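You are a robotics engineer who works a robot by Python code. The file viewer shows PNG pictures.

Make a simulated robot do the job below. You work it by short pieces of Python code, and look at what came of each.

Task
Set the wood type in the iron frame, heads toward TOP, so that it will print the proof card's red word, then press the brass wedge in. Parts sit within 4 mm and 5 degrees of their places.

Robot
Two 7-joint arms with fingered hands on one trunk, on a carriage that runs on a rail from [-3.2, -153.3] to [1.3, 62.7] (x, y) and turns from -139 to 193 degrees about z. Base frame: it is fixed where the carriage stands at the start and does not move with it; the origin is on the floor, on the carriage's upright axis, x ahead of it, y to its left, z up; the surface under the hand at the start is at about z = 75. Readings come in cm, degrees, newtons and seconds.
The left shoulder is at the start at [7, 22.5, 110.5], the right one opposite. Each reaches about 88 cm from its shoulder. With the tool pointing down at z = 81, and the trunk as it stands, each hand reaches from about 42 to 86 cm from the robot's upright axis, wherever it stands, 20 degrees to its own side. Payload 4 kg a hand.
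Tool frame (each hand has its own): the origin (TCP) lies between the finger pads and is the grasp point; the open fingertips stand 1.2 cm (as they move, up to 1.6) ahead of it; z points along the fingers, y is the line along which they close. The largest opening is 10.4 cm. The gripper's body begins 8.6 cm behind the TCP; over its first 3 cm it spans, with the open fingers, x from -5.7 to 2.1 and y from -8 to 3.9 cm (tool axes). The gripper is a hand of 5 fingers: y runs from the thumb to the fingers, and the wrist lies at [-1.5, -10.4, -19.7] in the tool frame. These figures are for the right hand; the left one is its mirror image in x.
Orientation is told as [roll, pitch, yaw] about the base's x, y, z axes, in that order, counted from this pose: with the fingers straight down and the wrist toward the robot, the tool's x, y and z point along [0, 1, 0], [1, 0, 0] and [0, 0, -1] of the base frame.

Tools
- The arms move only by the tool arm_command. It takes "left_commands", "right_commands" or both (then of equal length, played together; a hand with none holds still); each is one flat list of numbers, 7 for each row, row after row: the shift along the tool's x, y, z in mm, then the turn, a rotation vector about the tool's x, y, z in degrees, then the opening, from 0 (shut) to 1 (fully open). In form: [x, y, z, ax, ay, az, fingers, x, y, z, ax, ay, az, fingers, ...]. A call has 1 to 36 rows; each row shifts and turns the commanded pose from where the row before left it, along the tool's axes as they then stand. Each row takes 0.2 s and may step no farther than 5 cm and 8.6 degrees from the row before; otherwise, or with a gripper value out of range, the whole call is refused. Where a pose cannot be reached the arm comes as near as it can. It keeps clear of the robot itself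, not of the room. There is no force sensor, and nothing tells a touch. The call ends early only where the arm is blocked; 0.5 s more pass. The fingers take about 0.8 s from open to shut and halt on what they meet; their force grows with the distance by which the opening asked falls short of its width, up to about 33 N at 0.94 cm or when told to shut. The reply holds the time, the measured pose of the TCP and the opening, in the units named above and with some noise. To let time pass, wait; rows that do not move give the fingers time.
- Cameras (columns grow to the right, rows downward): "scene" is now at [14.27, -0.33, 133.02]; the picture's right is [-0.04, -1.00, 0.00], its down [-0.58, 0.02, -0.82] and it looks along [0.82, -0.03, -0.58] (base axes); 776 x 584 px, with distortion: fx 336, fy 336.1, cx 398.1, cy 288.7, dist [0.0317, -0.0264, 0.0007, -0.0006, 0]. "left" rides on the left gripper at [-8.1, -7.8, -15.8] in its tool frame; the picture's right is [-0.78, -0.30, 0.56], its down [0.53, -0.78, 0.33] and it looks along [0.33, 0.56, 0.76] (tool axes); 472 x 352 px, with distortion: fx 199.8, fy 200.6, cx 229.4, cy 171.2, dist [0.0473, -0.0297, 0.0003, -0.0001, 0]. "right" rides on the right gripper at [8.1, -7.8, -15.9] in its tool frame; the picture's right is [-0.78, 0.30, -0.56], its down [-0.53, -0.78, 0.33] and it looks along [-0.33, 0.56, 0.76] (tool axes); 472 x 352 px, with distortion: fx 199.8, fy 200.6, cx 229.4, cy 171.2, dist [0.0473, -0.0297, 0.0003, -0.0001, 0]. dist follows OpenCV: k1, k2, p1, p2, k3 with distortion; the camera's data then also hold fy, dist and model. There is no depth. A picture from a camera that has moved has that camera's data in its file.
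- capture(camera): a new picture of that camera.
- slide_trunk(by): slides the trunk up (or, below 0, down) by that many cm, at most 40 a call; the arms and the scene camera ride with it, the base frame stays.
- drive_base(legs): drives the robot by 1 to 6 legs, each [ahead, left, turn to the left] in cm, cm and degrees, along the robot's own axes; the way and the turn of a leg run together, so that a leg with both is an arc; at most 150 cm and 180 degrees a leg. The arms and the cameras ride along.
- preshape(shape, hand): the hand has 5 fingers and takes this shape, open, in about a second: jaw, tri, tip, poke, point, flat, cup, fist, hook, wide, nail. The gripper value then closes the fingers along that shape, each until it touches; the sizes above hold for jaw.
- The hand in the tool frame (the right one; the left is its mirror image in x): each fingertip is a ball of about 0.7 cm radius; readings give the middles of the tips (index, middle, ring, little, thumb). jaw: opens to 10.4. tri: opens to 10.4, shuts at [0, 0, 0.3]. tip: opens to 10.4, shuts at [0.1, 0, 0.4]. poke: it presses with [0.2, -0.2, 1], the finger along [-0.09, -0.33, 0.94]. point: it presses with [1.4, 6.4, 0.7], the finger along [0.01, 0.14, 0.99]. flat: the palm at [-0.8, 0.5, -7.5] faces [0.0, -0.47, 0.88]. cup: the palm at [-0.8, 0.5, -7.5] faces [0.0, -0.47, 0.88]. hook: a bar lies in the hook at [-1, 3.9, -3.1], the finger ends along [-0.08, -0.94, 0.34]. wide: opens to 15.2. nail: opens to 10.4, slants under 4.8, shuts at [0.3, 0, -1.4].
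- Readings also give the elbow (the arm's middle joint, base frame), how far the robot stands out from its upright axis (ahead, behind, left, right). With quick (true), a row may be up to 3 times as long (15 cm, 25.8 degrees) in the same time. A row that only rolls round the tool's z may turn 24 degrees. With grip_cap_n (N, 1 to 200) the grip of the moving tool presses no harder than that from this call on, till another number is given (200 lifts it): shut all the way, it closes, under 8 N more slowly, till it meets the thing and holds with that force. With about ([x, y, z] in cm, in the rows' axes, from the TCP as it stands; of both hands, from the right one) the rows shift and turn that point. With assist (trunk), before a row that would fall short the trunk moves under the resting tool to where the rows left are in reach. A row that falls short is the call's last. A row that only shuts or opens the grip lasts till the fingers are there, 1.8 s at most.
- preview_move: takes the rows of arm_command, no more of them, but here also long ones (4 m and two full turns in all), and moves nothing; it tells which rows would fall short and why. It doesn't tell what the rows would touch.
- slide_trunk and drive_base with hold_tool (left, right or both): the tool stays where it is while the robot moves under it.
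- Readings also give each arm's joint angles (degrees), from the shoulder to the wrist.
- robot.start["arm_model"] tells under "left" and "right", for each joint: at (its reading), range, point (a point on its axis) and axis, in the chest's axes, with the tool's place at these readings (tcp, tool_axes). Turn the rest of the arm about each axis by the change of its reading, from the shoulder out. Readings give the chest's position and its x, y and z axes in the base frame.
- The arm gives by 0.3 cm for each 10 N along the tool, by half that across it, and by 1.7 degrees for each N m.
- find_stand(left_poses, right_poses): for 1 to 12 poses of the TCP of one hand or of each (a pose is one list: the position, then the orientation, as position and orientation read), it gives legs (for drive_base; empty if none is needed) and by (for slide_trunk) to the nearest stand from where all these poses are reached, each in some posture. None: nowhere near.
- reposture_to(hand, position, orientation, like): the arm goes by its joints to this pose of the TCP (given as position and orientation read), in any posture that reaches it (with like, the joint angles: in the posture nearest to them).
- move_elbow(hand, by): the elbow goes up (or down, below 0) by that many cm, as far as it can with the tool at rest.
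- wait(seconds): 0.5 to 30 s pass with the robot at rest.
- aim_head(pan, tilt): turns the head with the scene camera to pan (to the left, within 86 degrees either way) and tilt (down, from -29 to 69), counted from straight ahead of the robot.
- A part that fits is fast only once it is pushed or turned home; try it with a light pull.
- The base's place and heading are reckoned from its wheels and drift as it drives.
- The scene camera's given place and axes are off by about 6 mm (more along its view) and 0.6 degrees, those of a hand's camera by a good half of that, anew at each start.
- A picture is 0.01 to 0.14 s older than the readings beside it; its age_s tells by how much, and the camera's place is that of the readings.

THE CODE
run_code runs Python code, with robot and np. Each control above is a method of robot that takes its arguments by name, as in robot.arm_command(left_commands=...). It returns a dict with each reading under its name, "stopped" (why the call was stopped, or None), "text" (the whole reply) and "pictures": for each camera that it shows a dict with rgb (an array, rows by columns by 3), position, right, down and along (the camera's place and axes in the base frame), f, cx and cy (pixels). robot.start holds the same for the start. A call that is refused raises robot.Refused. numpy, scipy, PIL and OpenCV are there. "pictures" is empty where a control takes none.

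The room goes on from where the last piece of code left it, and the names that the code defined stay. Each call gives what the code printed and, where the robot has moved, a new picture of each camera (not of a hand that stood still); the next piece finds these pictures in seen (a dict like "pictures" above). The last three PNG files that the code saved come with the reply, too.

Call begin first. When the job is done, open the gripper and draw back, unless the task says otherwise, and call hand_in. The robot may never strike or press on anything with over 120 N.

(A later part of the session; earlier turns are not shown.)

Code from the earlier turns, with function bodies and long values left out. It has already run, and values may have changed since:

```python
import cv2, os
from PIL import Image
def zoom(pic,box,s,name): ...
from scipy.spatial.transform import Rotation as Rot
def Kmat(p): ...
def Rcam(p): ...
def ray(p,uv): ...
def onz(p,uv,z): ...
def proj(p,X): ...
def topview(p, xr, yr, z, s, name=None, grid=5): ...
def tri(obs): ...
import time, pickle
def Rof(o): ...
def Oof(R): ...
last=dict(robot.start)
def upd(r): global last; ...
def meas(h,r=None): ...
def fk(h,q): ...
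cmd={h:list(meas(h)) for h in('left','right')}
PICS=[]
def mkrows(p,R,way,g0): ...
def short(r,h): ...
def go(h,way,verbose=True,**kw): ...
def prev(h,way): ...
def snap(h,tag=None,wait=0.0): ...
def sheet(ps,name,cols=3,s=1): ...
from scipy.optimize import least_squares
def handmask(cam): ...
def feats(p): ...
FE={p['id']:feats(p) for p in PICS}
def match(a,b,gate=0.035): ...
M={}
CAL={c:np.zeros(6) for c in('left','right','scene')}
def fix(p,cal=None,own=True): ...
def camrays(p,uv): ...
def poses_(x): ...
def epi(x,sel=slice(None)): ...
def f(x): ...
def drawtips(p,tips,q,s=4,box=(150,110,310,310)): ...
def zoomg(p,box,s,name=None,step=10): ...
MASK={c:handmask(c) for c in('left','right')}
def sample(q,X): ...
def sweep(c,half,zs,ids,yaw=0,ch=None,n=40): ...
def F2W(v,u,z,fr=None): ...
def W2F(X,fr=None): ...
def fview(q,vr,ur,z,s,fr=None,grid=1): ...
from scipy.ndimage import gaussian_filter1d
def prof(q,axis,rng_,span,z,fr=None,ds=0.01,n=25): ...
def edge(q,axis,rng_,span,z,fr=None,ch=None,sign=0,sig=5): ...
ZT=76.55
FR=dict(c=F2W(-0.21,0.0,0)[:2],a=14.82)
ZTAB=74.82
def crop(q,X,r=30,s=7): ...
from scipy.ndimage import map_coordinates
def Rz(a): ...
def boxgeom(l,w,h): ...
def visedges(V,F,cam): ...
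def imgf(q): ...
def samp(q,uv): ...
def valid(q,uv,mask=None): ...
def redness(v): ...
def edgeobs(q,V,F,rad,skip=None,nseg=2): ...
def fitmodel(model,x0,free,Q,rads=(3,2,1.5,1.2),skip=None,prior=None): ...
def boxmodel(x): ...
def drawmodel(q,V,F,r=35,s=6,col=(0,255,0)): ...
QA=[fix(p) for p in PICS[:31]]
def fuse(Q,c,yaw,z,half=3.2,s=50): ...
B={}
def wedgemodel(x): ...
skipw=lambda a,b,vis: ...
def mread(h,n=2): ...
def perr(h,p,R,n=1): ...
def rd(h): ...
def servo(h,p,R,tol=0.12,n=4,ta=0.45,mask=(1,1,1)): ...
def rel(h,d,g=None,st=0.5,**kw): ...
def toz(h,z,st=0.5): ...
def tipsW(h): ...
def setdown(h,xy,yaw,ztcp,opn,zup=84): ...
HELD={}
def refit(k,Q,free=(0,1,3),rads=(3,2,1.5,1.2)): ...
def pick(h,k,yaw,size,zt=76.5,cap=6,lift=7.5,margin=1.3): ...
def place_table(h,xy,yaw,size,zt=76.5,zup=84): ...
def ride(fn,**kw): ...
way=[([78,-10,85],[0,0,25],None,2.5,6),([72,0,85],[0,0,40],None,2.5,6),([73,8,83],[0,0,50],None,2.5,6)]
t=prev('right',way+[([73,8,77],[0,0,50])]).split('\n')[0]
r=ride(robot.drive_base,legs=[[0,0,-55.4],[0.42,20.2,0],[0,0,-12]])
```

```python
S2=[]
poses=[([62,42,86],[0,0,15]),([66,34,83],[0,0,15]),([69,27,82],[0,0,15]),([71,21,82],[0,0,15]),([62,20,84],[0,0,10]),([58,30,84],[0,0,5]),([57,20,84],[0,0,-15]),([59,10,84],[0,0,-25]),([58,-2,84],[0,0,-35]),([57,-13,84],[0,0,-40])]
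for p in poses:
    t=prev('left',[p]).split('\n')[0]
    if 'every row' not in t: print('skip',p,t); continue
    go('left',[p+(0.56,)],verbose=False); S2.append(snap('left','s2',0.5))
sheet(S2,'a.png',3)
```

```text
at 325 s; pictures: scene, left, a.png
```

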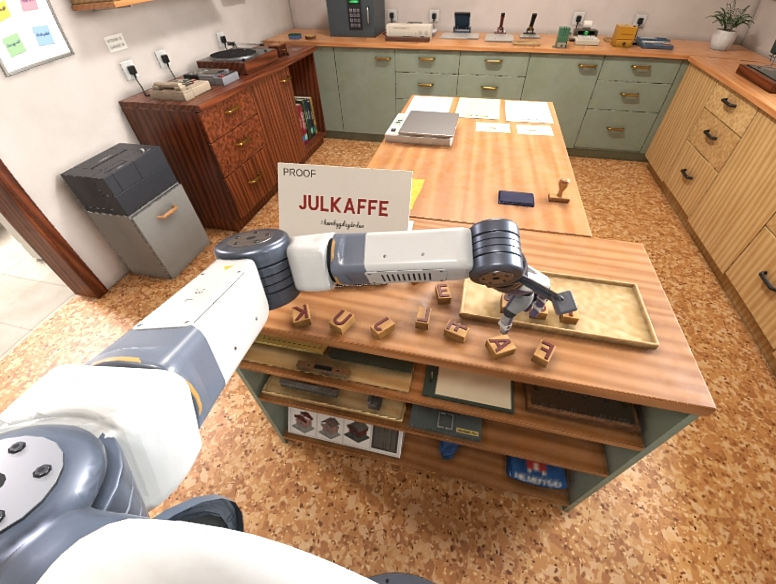

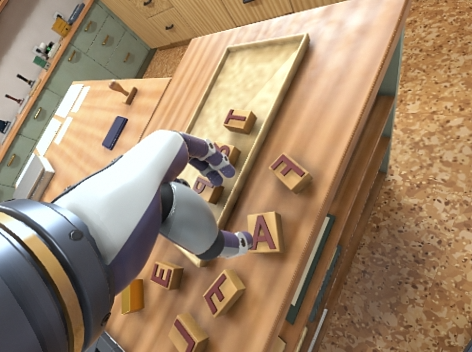

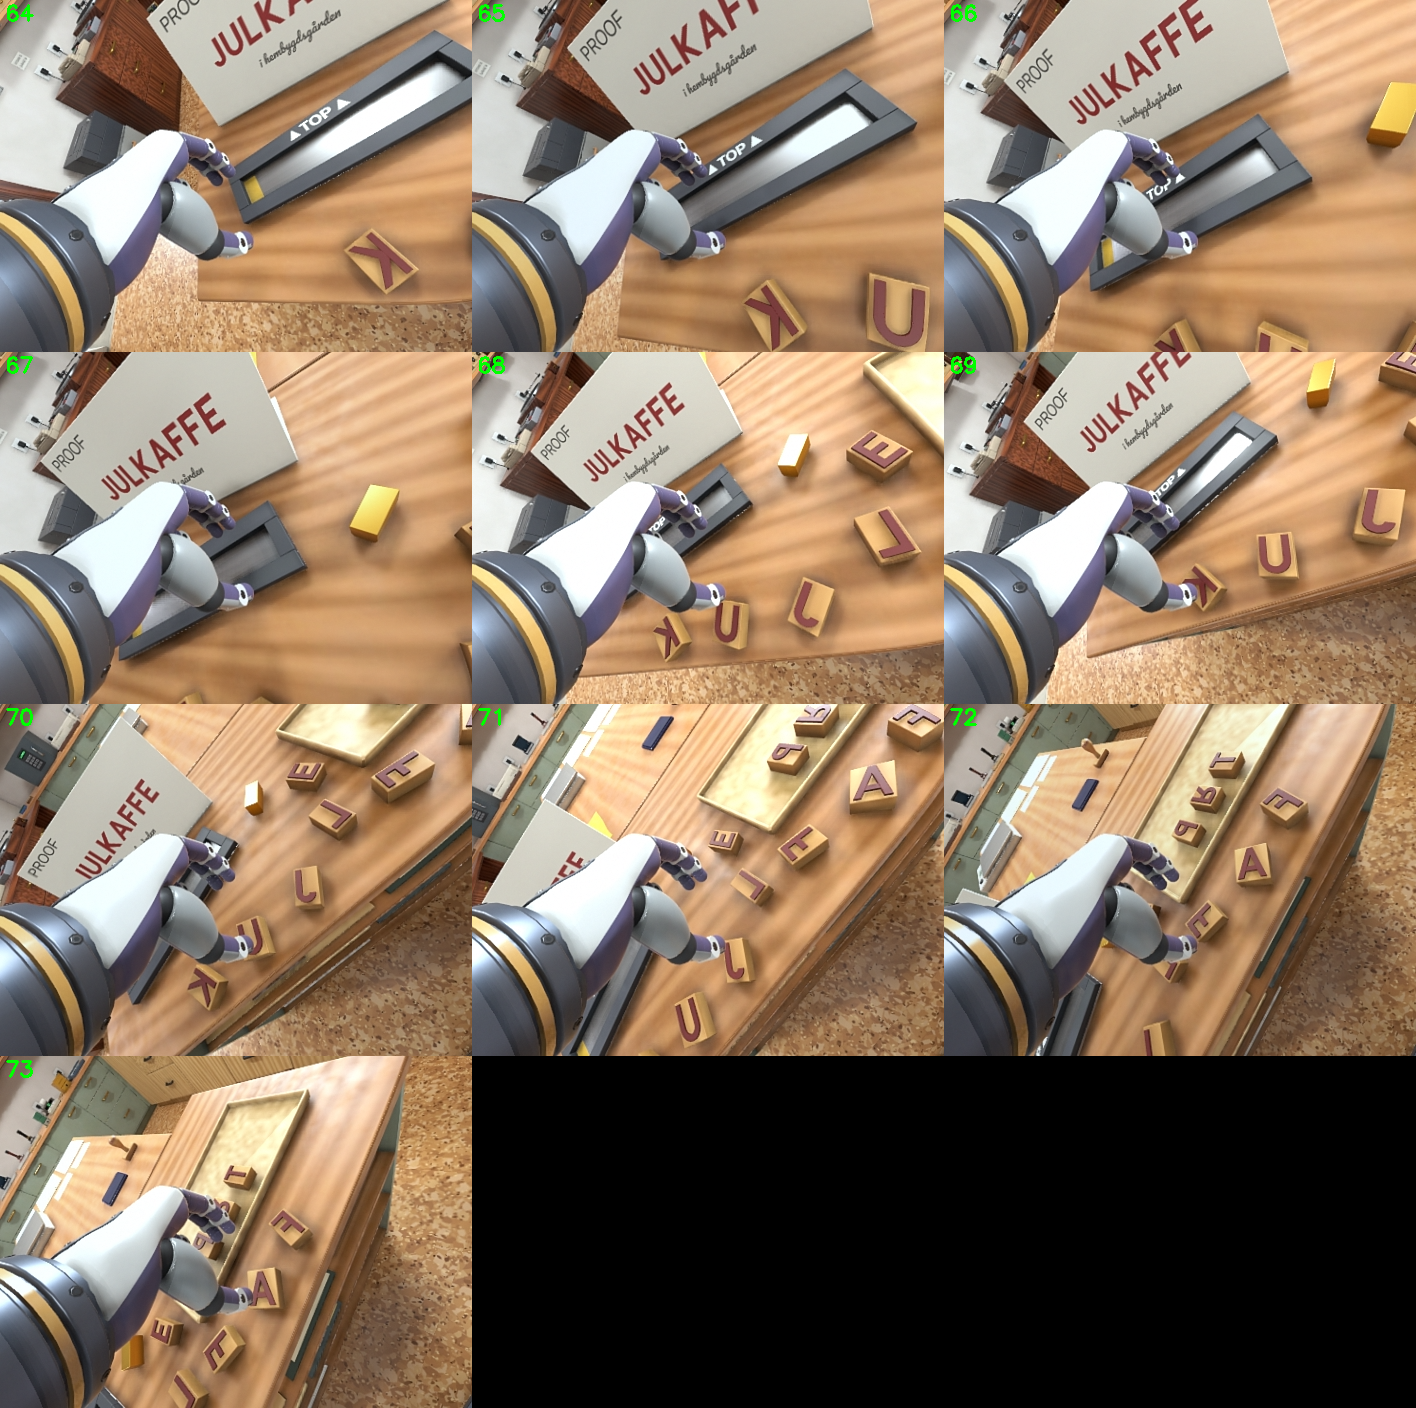

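```python
t0=time.time()
par={}
def find(a):
    while par.setdefault(a,a)!=a: par[a]=par[par[a]]; a=par[a]
    return a
RAYS={i:ray(QA[i],FE[i][0]) for i in range(31)}
for (a,b),(i,j) in M.items():
    t=QA[b]['position']-QA[a]['position']; ra=RAYS[a][i]; rb=RAYS[b][j]
    na=np.cross(t,ra); nb=np.cross(t,rb); e=np.abs((na*rb).sum(1))/np.sqrt((na**2).sum(1)+(nb**2).sum(1))*200
    for ii,jj in zip(i[e<0.5],j[e<0.5]): par[find((a,ii))]=find((b,jj))
T={}
for k in list(par): T.setdefault(find(k),[]).append(k)
LM=[];LD=[];LI=[]
for tr in T.values():
    if len(tr)<3 or len(set(a for a,_ in tr))<3: continue
    D=np.array([RAYS[a][i] for a,i in tr]); O=np.array([QA[a]['position'] for a,i in tr])
    keep=np.ones(len(tr),bool); w=np.ones(len(tr))
    for it in range(3):
        Mx=(np.eye(3)-D[:,:,None]*D[:,None,:])*(w*keep)[:,None,None]
        try: X=np.linalg.solve(Mx.sum(0),np.einsum('nij,nj->i',Mx,O))
        except: X=None; break
        d=X-O; rr=np.linalg.norm(d,axis=1); e=np.linalg.norm(np.cross(d/rr[:,None],D),axis=1)*200; w=1/rr**2
        keep=(e<max(0.6,np.median(e)*1.5))&((d*D).sum(1)>0)
        if keep.sum()<3: X=None;break
    if X is None or e[keep].max()>0.6: continue
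    ang=np.degrees(np.arccos(np.clip((D[keep]@D[keep].T).min(),-1,1)))
    if ang<4: continue
    for (a,i),kk in zip(tr,keep):
        if kk: LD.append(FE[a][1][i]); LI.append(len(LM))
    LM.append(X)
LM=np.array(LM);LD=np.array(LD);LI=np.array(LI)
near=(LM[:,0]<100)&(LM[:,0]>50)&(np.abs(LM[:,1])<55)&(LM[:,2]>73)
print(len(LM),near.sum(),len(LD),time.time()-t0)
LM0=LM.copy()
def lmmatch(p,gate=5,LMx=None):
    LMx=LM if LMx is None else LMx
    if 'fe' not in p: p['fe']=feats(p)
    uv,d=p['fe']; q=fix(p,own=False)
    pu=proj(q,LMx); inv=valid(q,pu); s=np.where(inv[LI])[0]
    S=d@LD[s].T
    dist=np.linalg.norm(uv[:,None,:].astype(np.float32)-pu[LI[s]][None].astype(np.float32),axis=2)
    S[dist>gate]=0
    j=S.argmax(1); ok=S[np.arange(len(j)),j]>0.9
    return LI[s[j[ok]]],uv[ok]
def adjq(q,a):
    r=dict(q); r['position']=q['position']+a[:3]
    Rn=Rot.from_rotvec(np.radians(a[3:])).as_matrix()@Rcam(q).T
    r['right'],r['down'],r['along']=Rn.T; return r
def locate(p,sig=(0.07,0.08),gate=4,verbose=False):
    li,uv=lmmatch(p,gate); q=fix(p,own=False); X=LM[li]
    w=np.array([1/sig[0]]*3+[1/sig[1]]*3)*0.3
    if len(li)<8: p['adj']=np.zeros(6); return p['adj']
    s=least_squares(lambda a:np.r_[(proj(adjq(q,a),X)-uv).ravel(),a*w],np.zeros(6),loss='cauchy',f_scale=0.3)
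    p['adj']=s.x
    if verbose: print(p['id'],len(li),(np.linalg.norm(X-q['position'],axis=1)<50).sum(),s.x.round(2),'res',np.median(np.abs(s.fun)).round(2),'sd',(np.sqrt(np.diag(np.linalg.inv(s.jac.T@s.jac)))*0.25)[:3].round(3))
    return s.x
for p in S2: locate(p,(1,1),6,True)
print(time.time()-t0)
```

```text
3809 777 17682 3.6243371963500977
64 924 196 [ 0.01  0.   -0.09  0.02  0.09  0.1 ] res 0.11 sd [0.009 0.005 0.005]
65 464 235 [-0.09  0.05 -0.07 -0.04  0.1   0.03] res 0.14 sd [0.009 0.005 0.007]
66 397 261 [-0.06  0.1  -0.01  0.03  0.05 -0.02] res 0.16 sd [0.009 0.007 0.008]
67 296 173 [-0.11 -0.03  0.07 -0.01 -0.04  0.03] res 0.2 sd [0.009 0.008 0.008]
68 903 226 [-0.06 -0.08 -0.1  -0.13 -0.02  0.  ] res 0.13 sd [0.007 0.006 0.004]
69 1013 208 [-0.07  0.01 -0.07 -0.03 -0.09  0.01] res 0.1 sd [0.01  0.006 0.004]
70 684 116 [ 0.08 -0.02  0.04  0.06 -0.    0.03] res 0.1 sd [0.01  0.01  0.006]
71 559 71 [ 0.08 -0.08  0.01 -0.11  0.01  0.01] res 0.12 sd [0.012 0.012 0.01 ]
72 568 32 [ 0.08 -0.    0.03 -0.06  0.01 -0.08] res 0.15 sd [0.015 0.022 0.014]
73 586 36 [ 0.09  0.01 -0.06 -0.09 -0.06 -0.01] res 0.17 sd [0.017 0.017 0.013]
13.94018816947937
at 325 s; pictures: none, as the robot has not moved
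```

```python
m=np.full((352,472),255,np.uint8)
cv2.fillPoly(m,[np.array([[0,192],[55,195],[110,160],[150,124],[200,130],[224,146],[240,176],[226,189],[205,186],[222,222],[245,224],[258,240],[248,260],[215,264],[165,245],[120,305],[95,352],[0,352]])],0)
MASK['left']=m
Q2=[]
for p in S2:
    locate(p); q=fix(p); imgf(q); Q2.append(q)
for q in Q2[:6]:
    print(q['id'],'far',[edge(q,'v',(2.0,2.7),s,ZT,ch=[1,1,1],sign=1) for s in((8,12),(-2,2),(-12,-8))],
      'near',[edge(q,'v',(-2.7,-2.0),s,ZT,ch=[1,1,1],sign=1) for s in((6,10),(-2,2),(-11,-7))],
      'outfar',[edge(q,'v',(4.4,5.2),s,ZT) for s in((8,12),(-12,-8))],'outnear',[edge(q,'v',(-4.6,-4.0),s,ZT,ch=[1,1,1],sign=1) for s in((8,12),(-12,-8))],
      'right',edge(q,'u',(-14.1,-13.3),(-1.5,1),ZT),'outright',edge(q,'u',(-16,-15),(-1.5,1),ZT))
ims=[]
for k in('J','U','L','K','A','F1','F2','E'):
    x=refit(k,Q2,free=(0,1,3,4,5,6),rads=(2,1.5,1.2)); print('   size',x[4:].round(2)); B[k]=x
    V,F=boxmodel(x)
    Qs=sorted([q for q in Q2 if valid(q,proj(q,V)).all()],key=lambda q:np.linalg.norm(q['position']-x[:3]))
    ims+=[drawmodel(q,V,F,40,5) for q in Qs[:2]]
B['W']=refit('W',Q2,free=(0,1,3,4,5,6,7),rads=(2,1.5,1.2)); print(B['W'].round(2))
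sheet(ims,'a.png',4)
```

```text
64 far [2.31, 2.33, 2.35] near [-2.32, -2.36, -2.35] outfar [4.87, 4.82] outnear [-4.3, nan] right nan outright nan
65 far [nan, 2.32, 2.35] near [nan, -2.32, -2.35] outfar [nan, 4.84] outnear [nan, -4.26] right -13.74 outright -15.44
66 far [nan, nan, 2.33] near [nan, nan, -2.34] outfar [nan, 4.86] outnear [-4.28, -4.29] right -13.58 outright -15.45
67 far [nan, nan, 2.32] near [nan, nan, nan] outfar [nan, nan] outnear [-4.28, nan] right -13.6 outright -15.65
68 far [nan, nan, nan] near [nan, nan, nan] outfar [nan, nan] outnear [nan, nan] right -13.65 outright -15.49
69 far [nan, nan, 2.38] near [nan, nan, -2.41] outfar [nan, 4.88] outnear [nan, -4.25] right -13.34 outright -15.47
refit J [ 55.85  12.85  74.82 -39.41] shift [-0.15 -0.    0.    0.03] res 0.09 39
   size [4.46 2.63 2.05]
refit U [ 55.85  21.83  74.82 -21.03] shift [-0.14 -0.05  0.   -0.12] res 0.11 49
   size [4.46 3.31 2.06]
refit L [60.12  4.88 74.82 -0.85] shift [-0.02  0.02  0.   -0.21] res 0.12 49
   size [4.46 2.78 2.11]
refit K [55.81 31.19 74.82 29.83] shift [-0.15  0.05  0.   -0.92] res 0.18 47
   size [4.05 3.52 1.92]
refit A [ 55.65 -11.2   74.82 -59.71] shift [-0.09  0.16  0.   -0.29] res 0.11 23
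   size [4.46 3.72 2.21]
refit F1 [57.83 -2.39 74.82 72.2 ] shift [-0.01  0.02  0.    0.06] res 0.15 60
   size [4.44 2.89 2.1 ]
refit F2 [ 55.76 -19.41  74.82 -24.91] shift [0.   0.1  0.   0.59] res 0.11 27
   size [4.49 2.86 2.13]
refit E [ 68.11   1.53  74.82 196.64] shift [0.03 0.04 0.   0.18] res 0.12 68
   size [4.43 2.87 2.12]
refit W [ 72.89   8.    74.82 -40.  ] shift [-0.08 -0.01  0.   -0.27] res 0.19 84
[ 72.89   8.    74.82 -40.     4.33   2.21   2.7    1.82   1.2 ]
at 325 s; pictures: a.png
```

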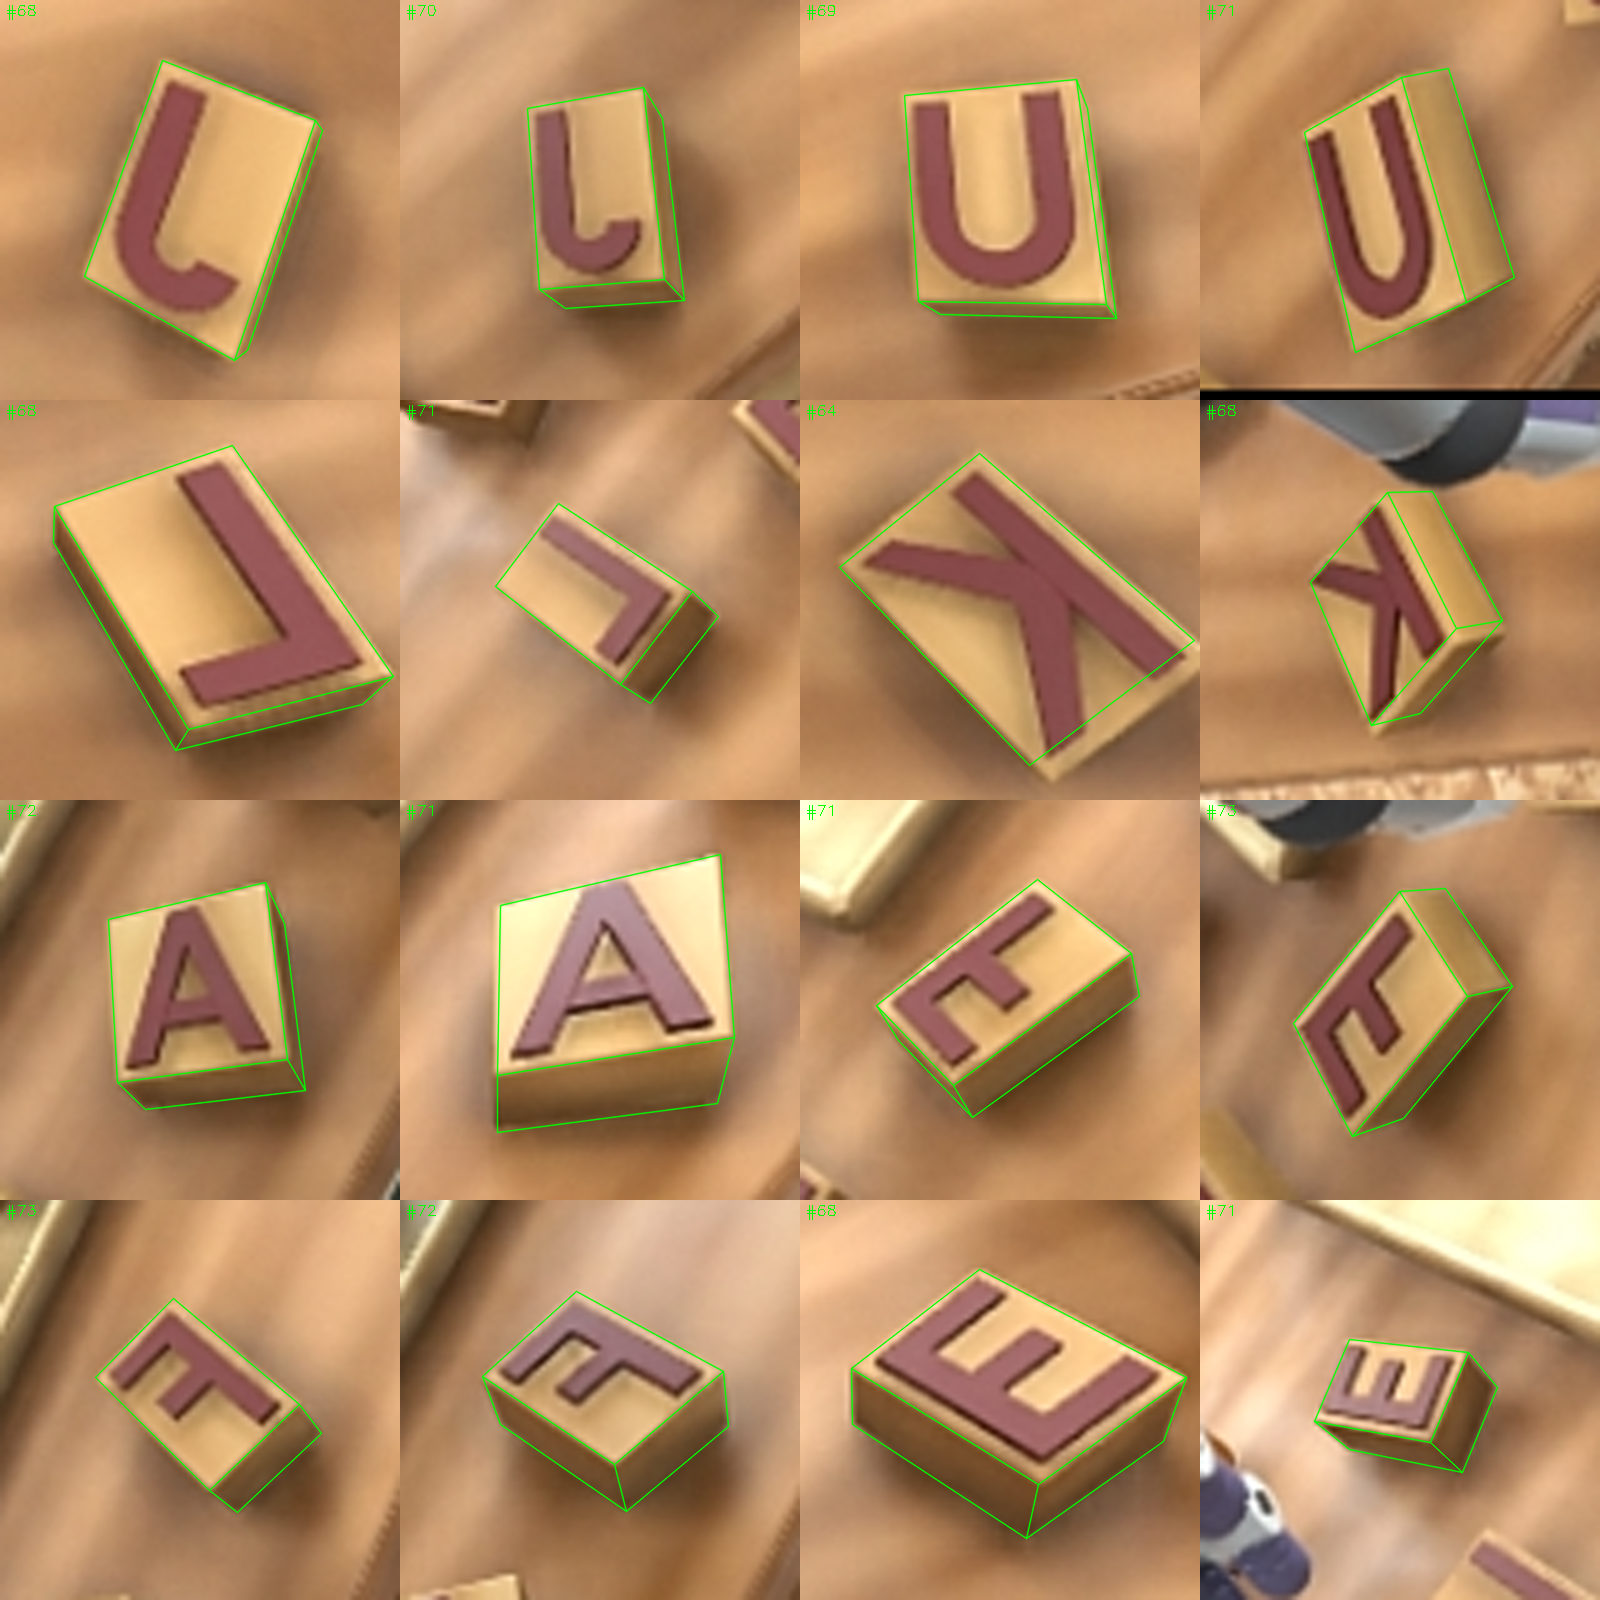

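```python
WID={'J':2.63,'U':3.32,'L':2.78,'K':3.47,'A':3.75,'F1':2.88,'F2':2.88,'E':2.87}
LEN=4.46; HB=2.1; REL=0.2
B['K'][:2]-=0.18*np.array([np.cos(np.radians(30)),np.sin(np.radians(30))])
for k in WID:
    B[k][4:7]=[LEN,WID[k],HB]; B[k]=refit(k,Q2,rads=(1.2,1.0))
def getglyph(k,q):
    x=B[k]; s=100; fr=dict(c=x[:2],a=x[3]); z=x[2]+HB+REL
    im=fview(dict(q,id=''),(-2.5,2.5),(-2.5,2.5),z,s,fr,0).astype(np.float32)
    red=(redness(im)<0.05)
    vv,uu=np.meshgrid(2.5-(np.arange(500)+.5)/s,2.5-(np.arange(500)+.5)/s,indexing='ij')
    red&=(np.abs(vv)<LEN/2)&(np.abs(uu)<WID[k]/2+.1)
    red=cv2.GaussianBlur(red.astype(np.float32),(0,0),3)>0.5
    cs,_=cv2.findContours(red.astype(np.uint8),cv2.RETR_CCOMP,cv2.CHAIN_APPROX_NONE)
    out=[]
    for c in cs:
        c=c[:,0,:].astype(float)
        if len(c)<120: continue
        c=gaussian_filter1d(c,3,axis=0,mode='wrap'); n=len(c)
        for i in range(0,n,14):
            a=c[i]-c[(i-16)%n]; b=c[(i+16)%n]-c[i]
            if a@b/np.linalg.norm(a)/np.linalg.norm(b)<0.88: continue
            t=(a+b)/np.linalg.norm(a+b); nn=np.array([t[1],-t[0]])
            pt=(c[i]+nn*8).round().astype(int)
            if red[pt[1],pt[0]]: nn=-nn
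            # refine on G channel
            o=np.arange(-25,25.1,0.5); P_=c[i]+o[:,None]*nn
            g=np.mean([map_coordinates(im[...,1],[P_[:,1]+t[1]*d,P_[:,0]+t[0]*d],order=1) for d in(-6,0,6)],0)
            g=gaussian_filter1d(g,6,order=1); j=20+np.argmax(g[20:-20]); pp=c[i]+o[j]*nn
            v=2.5-(pp[1]+.5)/s; u=2.5-(pp[0]+.5)/s; nv,nu=-nn[1],-nn[0]
            cam=W2F(q['position'],fr); d=cam-np.array([v,u,z])
            if nv*d[0]+nu*d[1]>0: v-=d[0]/d[2]*REL; u-=d[1]/d[2]*REL
            out.append([v,u,nv,nu])
    return np.array(out)
def bestview(k,Q):
    V,F=boxmodel(B[k]); c=V[4:].mean(0)
    Qs=[q for q in Q if valid(q,proj(q,V)).all()]
    return max(Qs,key=lambda q:((q['position']-c)[2]/np.linalg.norm(q['position']-c))**6/np.linalg.norm(q['position']-c))
GL={}; ims=[]
for k in WID:
    q=bestview(k,Q2+([q for q in QA[3:19]] if k in('L','F1','E') else [])); GL[k]=getglyph(k,q); g=GL[k]
    im=fview(q,(-2.6,2.6),(-2.6,2.6),B[k][2]+HB,70,dict(c=B[k][:2],a=B[k][3]),0)
    for v,u,nv,nu in g: cv2.line(im,(int((2.6-u)*70),int((2.6-v)*70)),(int((2.6-u-nu*.08)*70),int((2.6-v-nv*.08)*70)),(0,255,0),1)
    cv2.rectangle(im,(int((2.6-WID[k]/2)*70),int((2.6-LEN/2)*70)),(int((2.6+WID[k]/2)*70),int((2.6+LEN/2)*70)),(0,255,255),1)
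    ims.append(im); print(k,len(g),'bbox v',g[:,0].min().round(2),g[:,0].max().round(2),'u',g[:,1].min().round(2),g[:,1].max().round(2))
sheet(ims,'a.png',4)
```

```text
refit J [ 55.84  12.85  74.82 -39.49] shift [-0.01  0.    0.   -0.09] res 0.11 38
refit U [ 55.86  21.83  74.82 -21.05] shift [ 0.    0.    0.   -0.01] res 0.12 48
refit L [60.12  4.88 74.82 -0.83] shift [ 0.   -0.    0.    0.02] res 0.14 49
refit K [55.66 31.07 74.82 29.64] shift [ 0.   -0.03  0.   -0.2 ] res 0.22 46
refit A [ 55.69 -11.22  74.82 -59.59] shift [ 0.04 -0.03  0.    0.12] res 0.15 23
refit F1 [57.83 -2.38 74.82 72.19] shift [-0.    0.    0.   -0.01] res 0.12 59
refit F2 [ 55.75 -19.42  74.82 -24.88] shift [-0.   -0.02  0.    0.03] res 0.11 27
refit E [ 68.12   1.53  74.82 196.44] shift [ 0.01 -0.    0.   -0.2 ] res 0.14 68
J 65 bbox v -1.97 1.94 u -1.0 1.09
U 108 bbox v -1.99 1.96 u -1.38 1.47
L 67 bbox v -1.99 1.98 u -1.1 1.11
K 89 bbox v -1.92 2.01 u -1.45 1.22
A 81 bbox v -1.97 1.92 u -1.45 1.5
F1 75 bbox v -1.91 2.01 u -1.13 1.2
F2 75 bbox v -1.66 1.93 u -1.15 1.17
E 94 bbox v -2.01 1.98 u -1.21 1.16
at 325 s; pictures: a.png
```

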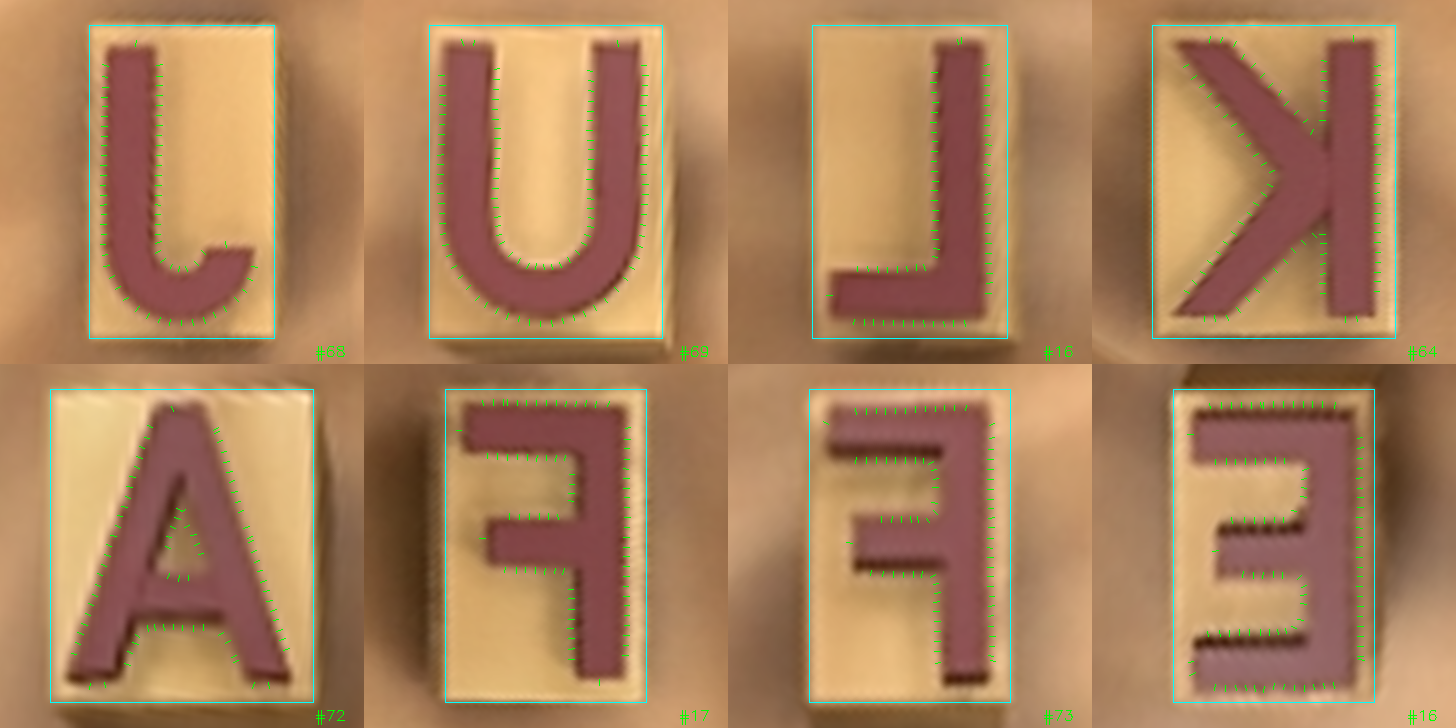

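```python
GL['F2']=GL['F1']
TC={}
for h in('left','right'):
    ps=[p for p in PICS[3:] if p['cam']==h]
    Rs=Rot.from_matrix(np.array([p['tcp'][1].T@Rcam(p).T for p in ps])).mean().as_matrix()
    ts=np.array([(p['position']-p['tcp'][0])@p['tcp'][1] for p in ps])
    c=CAL[h]; TC[h]=(ts.mean(0)+Rs@c[:3],Rs@Rot.from_rotvec(np.radians(c[3:])).as_matrix()); print(h,ts.mean(0).round(3),ts.std(0).round(3),TC[h][0].round(2))
def tool(q):
    t,R=TC[q['cam']]; Rt=Rcam(q).T@R.T; return q['position']-Rt@t,Rt
def geom(k):
    if k=='W':
        x=B['W'].copy(); x[:4]=0; return wedgemodel(x)
    return boxgeom(LEN,WID[k],HB)
def glyphobs(q,k,t,R,rad):
    g=GL[k]; cam=(q['position']-t)@R
    d=cam[:2]-g[:,:2]; z=np.where((d*g[:,2:]).sum(1)>0,HB,HB+REL)
    Xb=np.c_[g[:,:2],z]; tb=np.c_[-g[:,3],g[:,2],0*z]; nb=np.c_[g[:,2:],0*z]
    uv=proj(q,Xb@R.T+t); tt=proj(q,(Xb+tb*.05)@R.T+t)-uv; nn=proj(q,(Xb+nb*.05)@R.T+t)-uv
    tt/=np.linalg.norm(tt,axis=1,keepdims=True); n=np.c_[-tt[:,1],tt[:,0]]; n*=np.sign((n*nn).sum(1))[:,None]
    ok=valid(q,uv)&valid(q,uv+n*1.5)
    o=np.arange(-rad-1,rad+1.01,0.1)
    v=np.mean([samp(q,uv[:,None]+o[None,:,None]*n[:,None]+tt[:,None]*d_)[...,1] for d_ in(-.7,0,.7)],0)
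    gr=gaussian_filter1d(v,4,axis=1,order=1)*10
    j=10+gr[:,10:-10].argmax(1); gm=gr[np.arange(len(j)),j]
    ok&=(gm>8)&(j>10)&(j<len(o)-11)
    return Xb[ok],(uv+o[j][:,None]*n)[ok],n[ok],np.minimum(1,gm[ok]/25)*0.6
def fitblock(k,t0,R0_,Q,sig=(1,1,0.02,0.2,0.2,10),rads=(3,2,1.3,1.1),Rp=None,glyph=True):
    # params: shift (axes Rp or block axes), rotation about block axes at top centre
    Vb,F=geom(k); x=np.zeros(6); piv=np.array([0,0,1.5]); w=0.3/np.array(sig)
    def pose(x):
        R=R0_@Rot.from_rotvec(np.radians(x[3:])).as_matrix()
        return t0+R0_@x[:3]+R0_@piv-R@piv,R
    for it,rad in enumerate(rads):
        t,R=pose(x); G=[]
        for q in Q:
            if k!='W' and glyph:
                G.append((q,)+glyphobs(q,k,t,R,rad))
            if k=='W' or it>=1 or not glyph:
                ob=edgeobs(q,Vb@R.T+t,F,min(rad,1.5) if k!='W' else rad,skipw if k=='W' else None,nseg=3)
                if ob: G.append((q,np.array([Vb[o[1]]+o[3]*(Vb[o[2]]-Vb[o[1]]) for o in ob]),np.array([o[4] for o in ob]),np.array([o[5] for o in ob]),np.minimum(1,np.array([o[6] for o in ob])/30)*1.2))
        G=[g for g in G if len(g[1])]
        def f(x):
            t,R=pose(x)
            r=np.concatenate([((proj(q,X@R.T+t)-uv)*n).sum(1)*ww for q,X,uv,n,ww in G])
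            return np.r_[np.sign(r)*0.3*np.sqrt(np.log1p((r/0.3)**2)),x*w]
        s=least_squares(f,x,method='lm'); x=s.x
    t,R=pose(x)
    return t,R,dict(x=x.round(2),res=round(float(np.median(np.abs(s.fun[:-6]))),2),n=len(s.fun)-6,sd=(np.sqrt(np.diag(np.linalg.inv(s.jac.T@s.jac)))*0.3).round(2))
def drawblock(q,k,t,R,r=45,s=6,frame=False):
    Vb,F=geom(k); V=Vb@R.T+t
    im=drawmodel(q,V,F,r,s); _,(u0,v0)=crop(q,V.mean(0),r,s)
    if k!='W':
        g=GL[k]; cam=(q['position']-t)@R; z=np.where(((cam[:2]-g[:,:2])*g[:,2:]).sum(1)>0,HB,HB+REL)
        for uv in (proj(q,np.c_[g[:,:2],z]@R.T+t)-[u0,v0]+.5)*s: cv2.circle(im,(int(uv[0]),int(uv[1])),1,(0,255,255),-1)
    if frame:
        for a,b in(((2.335,-13.65),(2.335,13.65)),((-2.335,-13.65),(-2.335,13.65)),((2.335,-13.65),(-2.335,-13.65)),((2.335,13.65),(-2.335,13.65))):
            tt=np.linspace(0,1,80 if a[0]==b[0] else 14); X=F2W(a[0]+(b[0]-a[0])*tt,a[1]+(b[1]-a[1])*tt,ZT)
            for uv in (proj(q,X)-[u0,v0]+.5)*s:
                if np.abs(uv).max()<3000: cv2.circle(im,(int(uv[0]),int(uv[1])),1,(255,0,255),-1)
    return im
def look(h='left',wait=0.5,loc=True):
    p=snap(h,wait=wait)
    if loc: locate(p)
    q=fix(p); imgf(q); return q
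def yawof(R): return np.degrees(np.arctan2(R[1,0],R[0,0]))
def onTable(k,Q,z=ZTAB):
    x=B[k]; t,R,info=fitblock(k,np.array([x[0],x[1],z]),Rz(x[3]),Q)
    B[k][:2]=t[:2]; B[k][2]=z; B[k][3]=yawof(R); print('table',k,B[k][:4].round(2),info); return t,R
x=B['J']
go('left',[([x[0],x[1],84],[0,0,x[3]],0.57)])
q=look(); t,R=onTable('J',[q]); print(tool(q)[0],meas('left')[0])
Image.fromarray(drawblock(q,'J',t,R)).save('a.png')
```

```text
left [ -8.022  -7.844 -15.719] [0.08  0.089 0.1  ] [ -8.43  -8.73 -16.05]
right [  8.07   -7.848 -15.75 ] [0.082 0.11  0.072] [  8.12  -7.93 -15.89]
left pos [55.8, 12.73, 83.75] ori [-0.4, 0.0, -39.7] open 5.84 q [65.2, 69.6, -73.9, 117.8, 64.1, -53.1, 26.1] stopped=None err [-0.04 -0.12 -0.25] [-0.3  0.3 -0.2]
table J [ 55.83  12.87  74.82 -39.5 ] {'x': array([-0.02,  0.01,  0.  ,  0.03, -0.03, -0.01]), 'res': 0.06, 'n': 82, 'sd': array([0.01, 0.01, 0.02, 0.2 , 0.19, 0.55])}
[55.87611114 12.66595752 83.80734338] [56.04 12.72 83.8 ]
at 328 s; pictures: scene, left, a.png
```

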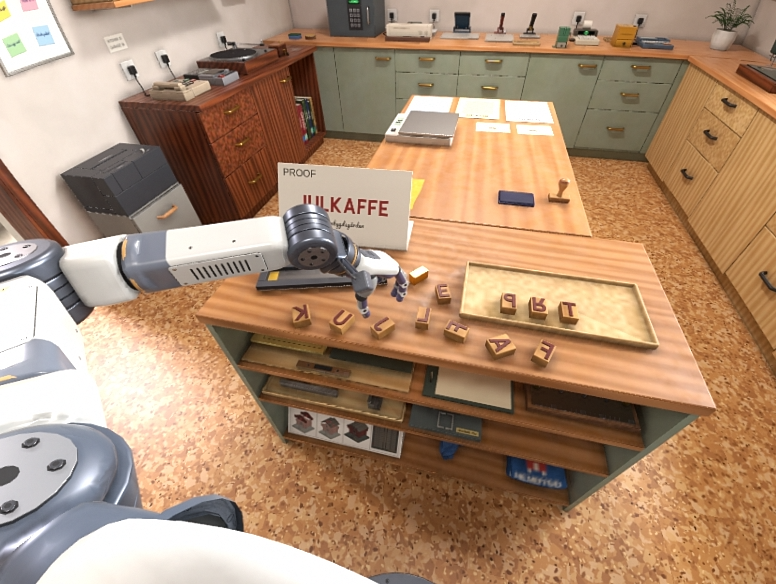

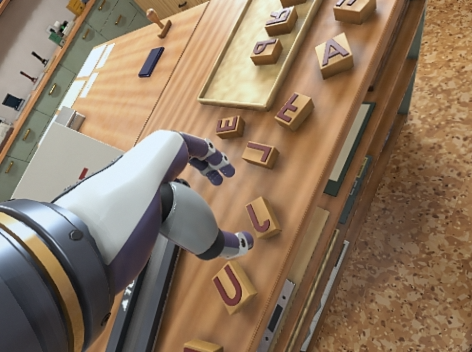

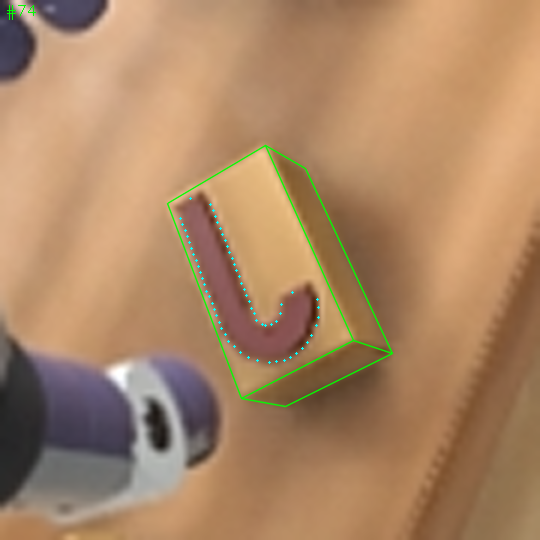

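```python
def nudge(h,dp,drv=(0,0,0),st=0.1):
    return go(h,[(cmd[h][0]+np.array(dp),Rot.from_rotvec(np.radians(drv)).as_matrix()@cmd[h][1],None,st,0.4)],verbose=False)
def vservo(h,p,R,tol=0.07,ta=0.4,n=4,gain=0.8):
    for i in range(n+1):
        q=look(h); pt,Rt=tool(q); e=pt-p; ea=np.degrees(Rot.from_matrix(Rt@R.T).as_rotvec())
        if (np.abs(e).max()<tol and np.abs(ea).max()<ta) or i==n: break
        nudge(h,-gain*e,-gain*ea)
    print('vservo',i,e.round(2),ea.round(1)); return q
def inhand(q,h='left',sig=(0.3,0.3,0.05,2,2,3),upd_=True):
    H=HELD[h]; pt,Rt=tool(q)
    t,R,info=fitblock(H['k'],pt+Rt@H['t'],Rt@H['R'],[q],sig=sig,rads=(2,1.5,1.2,1.1))
    if upd_: H['t']=(t-pt)@Rt; H['R']=Rt.T@R
    return t,R,info
def rpy(R): return Rot.from_matrix(R).as_euler('xyz',degrees=True).round(1)
def pickL(k,yaw=None,size=LEN,zt=76.72,cap=6,lift=7):
    h='left'; x=B[k]; yaw=x[3] if yaw is None else yaw; R=Rof([0,0,yaw])
    c=np.array([x[0],x[1],zt])+R[:,1]*0.08
    go(h,[(c+[0,0,2.6],R,(size+1.3)/10.3,1.2)],verbose=False)
    servo(h,c+[0,0,2.6],R,mask=(1,1,0.3))
    toz(h,zt+0.35,0.35)
    q0=vservo(h,c,R)
    t,Rb=onTable(k,[q0])
    go(h,[(None,None,0.0)],verbose=False,grip_cap_n=cap); mread(h,1)
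    q1=look(); print('closed',last[h+'_opening'],last[h+'_fingertips'])
    pt,Rt=tool(q1); HELD[h]=dict(k=k,t=(t-pt)@Rt,R=Rt.T@Rb)
    t1,R1,info=inhand(q1,sig=(0.3,0.3,0.03,1,1,3)); print('closed',info)
    rel(h,[0,0,1.6],st=0.3); rel(h,[0,0,lift-1.6],st=1.0); mread(h,1)
    q2=look(); t2,R2,info=inhand(q2); print('lifted',info,'t',HELD[h]['t'].round(2),'rpy',rpy(R2),last[h+'_opening'])
    sheet([drawblock(q0,k,t,Rb,42,6),drawblock(q1,k,t1,R1,42,6),drawblock(q2,k,t2,R2,42,6)],'pick.png',3)
    return q0,q1,q2
q0,q1,q2=pickL('J')
zoomg(q2,(170,130,300,280),7,'a.png');
```

```text
vservo 4 [ 0.04 -0.03 -0.01] [ 0.2  0.2 -0.1]
table J [ 55.86  12.89  74.82 -39.19] {'x': array([ 0.02,  0.03,  0.01,  0.01, -0.04,  0.31]), 'res': 0.06, 'n': 61, 'sd': array([0.02, 0.01, 0.02, 0.2 , 0.19, 0.36])}
closed 4.01 [[-0.93, 2.6, 0.36], [0.93, 2.59, 0.34], [2.5, -0.52, -6.47], [3.72, -0.63, -6.94], [-0.02, -3.03, 0.31]]
closed {'x': array([-0.11,  0.  ,  0.01,  0.18, -0.1 ,  0.12]), 'res': 0.06, 'n': 58, 'sd': array([0.03, 0.02, 0.03, 0.65, 0.73, 0.5 ])}
lifted {'x': array([-0.02, -0.03,  0.03, -0.28, -0.19,  0.32]), 'res': 0.06, 'n': 60, 'sd': array([0.03, 0.02, 0.05, 0.77, 0.69, 0.43])} t [ 0.01 -0.22  1.85] rpy [ -0.1  -0.3 -38.7] 3.89
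at 346 s; pictures: scene, left, pick.png, a.png
```

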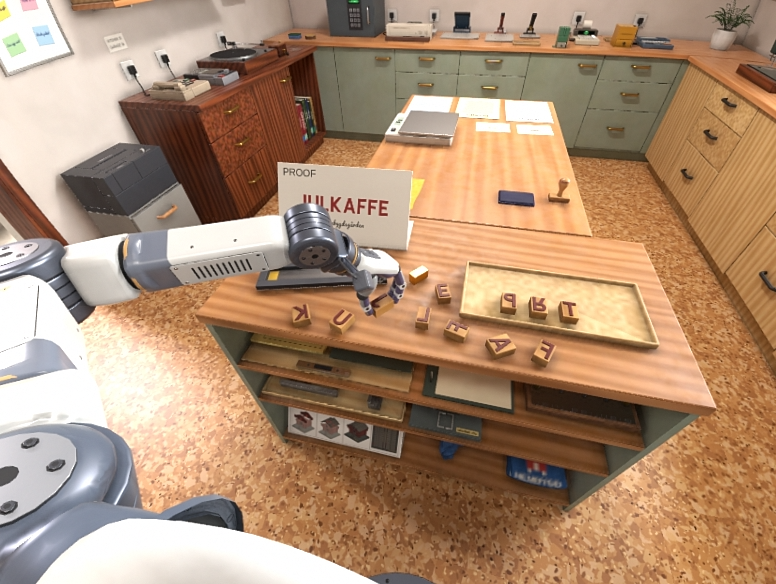

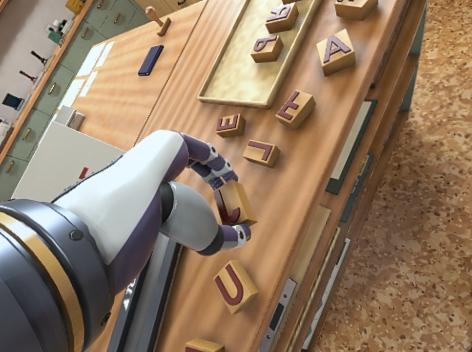

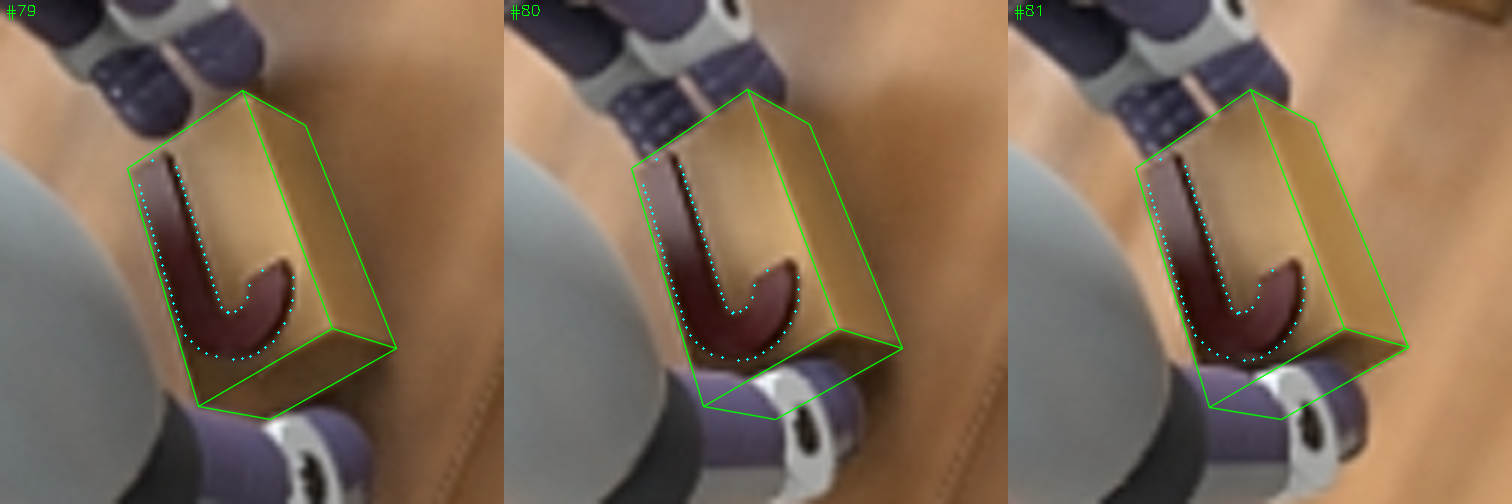

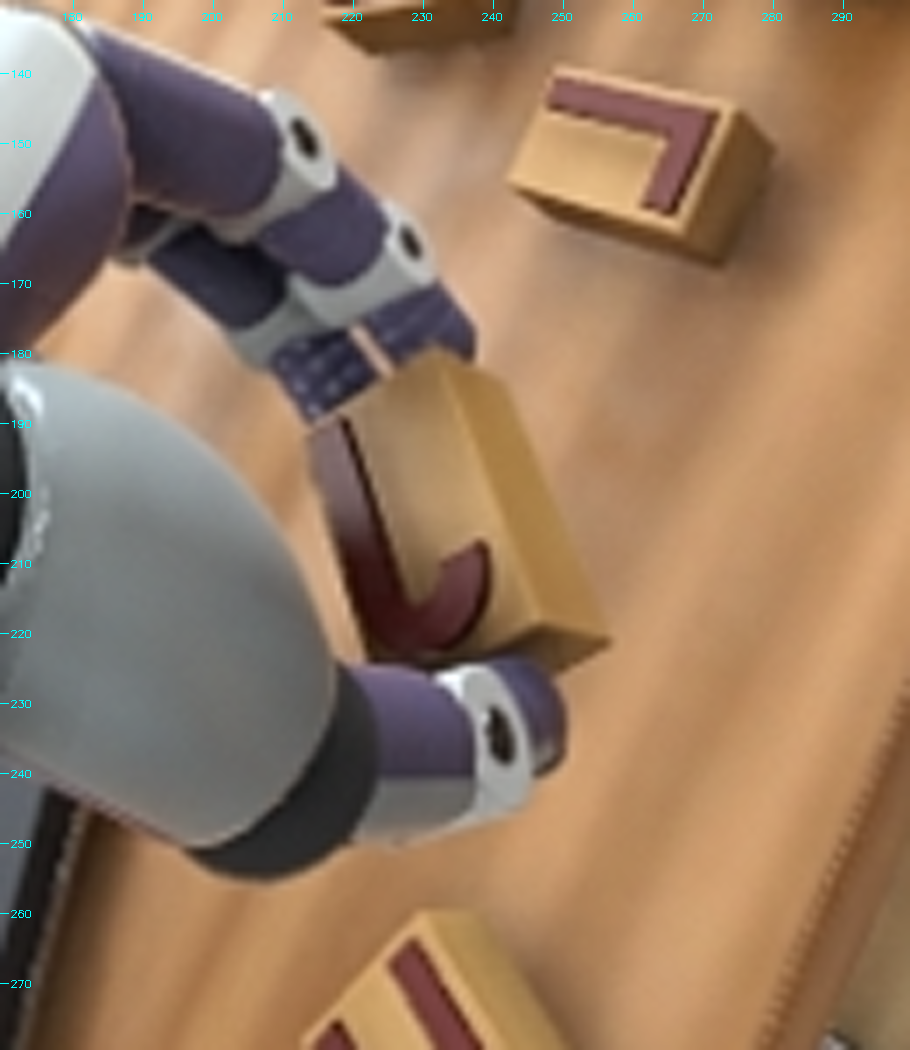

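```python
def btarget(v,u,z,dyaw=0):
    H=HELD['left']; Rb=Rz(FR['a']+dyaw); tb=F2W(v,u,z)
    Rt=Rb@H['R'].T; return tb-Rt@H['t'],Rt
def bstate(q,upd_=True,sig=(0.1,0.1,0.03,0.7,0.7,1)):
    t,R,info=inhand(q,sig=sig,upd_=upd_)
    f=W2F(t); a=Rot.from_matrix(Rz(FR['a']).T@R).as_rotvec(degrees=True)
    print('  block v,u,z',f.round(2),'rot',a.round(1),'slip',info['x'],'res',info['res'],'cmd-tool',(cmd['left'][0]-tool(q)[0]).round(2))
    return t,R,f,a
def bservo(v,u,z,tol=(0.04,0.1,0.1),ta=0.6,n=5,gain=0.75,rot=True):
    for i in range(n+1):
        q=look(); t,R,f,a=bstate(q)
        e=f-[v,u,z]
        if ((np.abs(e)<tol).all() and (np.abs(a).max()<ta or not rot)) or i==n: break
        pt,Rt=tool(q)
        if rot:
            p1,R1=btarget(v,u,z); nudge('left',gain*(p1-pt),gain*Rot.from_matrix(R1@Rt.T).as_rotvec(degrees=True))
        else: nudge('left',-gain*(Rz(FR['a'])@e))
    return q,t,R,f,a
def hover(u,via=None):
    p1,R1=btarget(0,u,ZT+0.4)
    way=([(via[0],via[1],None,3,6)] if via else [])+[(p1+[0,0,5],R1,None,3,6),(p1+[0,0,1.3],R1,None,1.0)]
    t=prev('left',way+[(p1-[0,0,1.5],R1)]).split('\n')[0]; assert 'every' in t,t
    go('left',way,verbose=False)
    q=look(); pt,Rt=tool(q); bstate(q)
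    p1,R1=btarget(0,u,ZT+0.4)
    nudge('left',p1-pt,Rot.from_matrix(R1@Rt.T).as_rotvec(degrees=True),st=0.2)
    out=bservo(0,u,ZT+0.4)
    Image.fromarray(drawblock(out[0],HELD['left']['k'],out[1],out[2],55,8,True)).save('hover.png')
    print(short(last,'left'))
    return out
UJ=-13.65+WID['J']/2
out=hover(UJ+0.35)
```

```text
block v,u,z [ -0.19 -12.04  77.9 ] rot [-0.5  0.2 -0.8] slip [-0.01 -0.01 -0.   -0.54  0.15 -0.71] res 0.06 cmd-tool [0.17 0.08 0.34]
  block v,u,z [-4.000e-02 -1.209e+01  7.695e+01] rot [-0.7  0.3 -0.2] slip [-0.    0.   -0.   -0.19  0.1   0.03] res 0.06 cmd-tool [0.17 0.16 0.34]
  block v,u,z [-2.000e-02 -1.203e+01  7.685e+01] rot [0.1 0.2 0.3] slip [ 0.    0.   -0.   -0.12  0.01  0.05] res 0.06 cmd-tool [0.17 0.2  0.43]
left pos [73.24, 19.45, 78.73] ori [1.1, 0.7, 14.9] open 3.87 q [66.3, 49.4, -74.1, 82.2, 41.8, -69.4, 66.4] stopped=None
at 353 s; pictures: scene, left, hover.png
```

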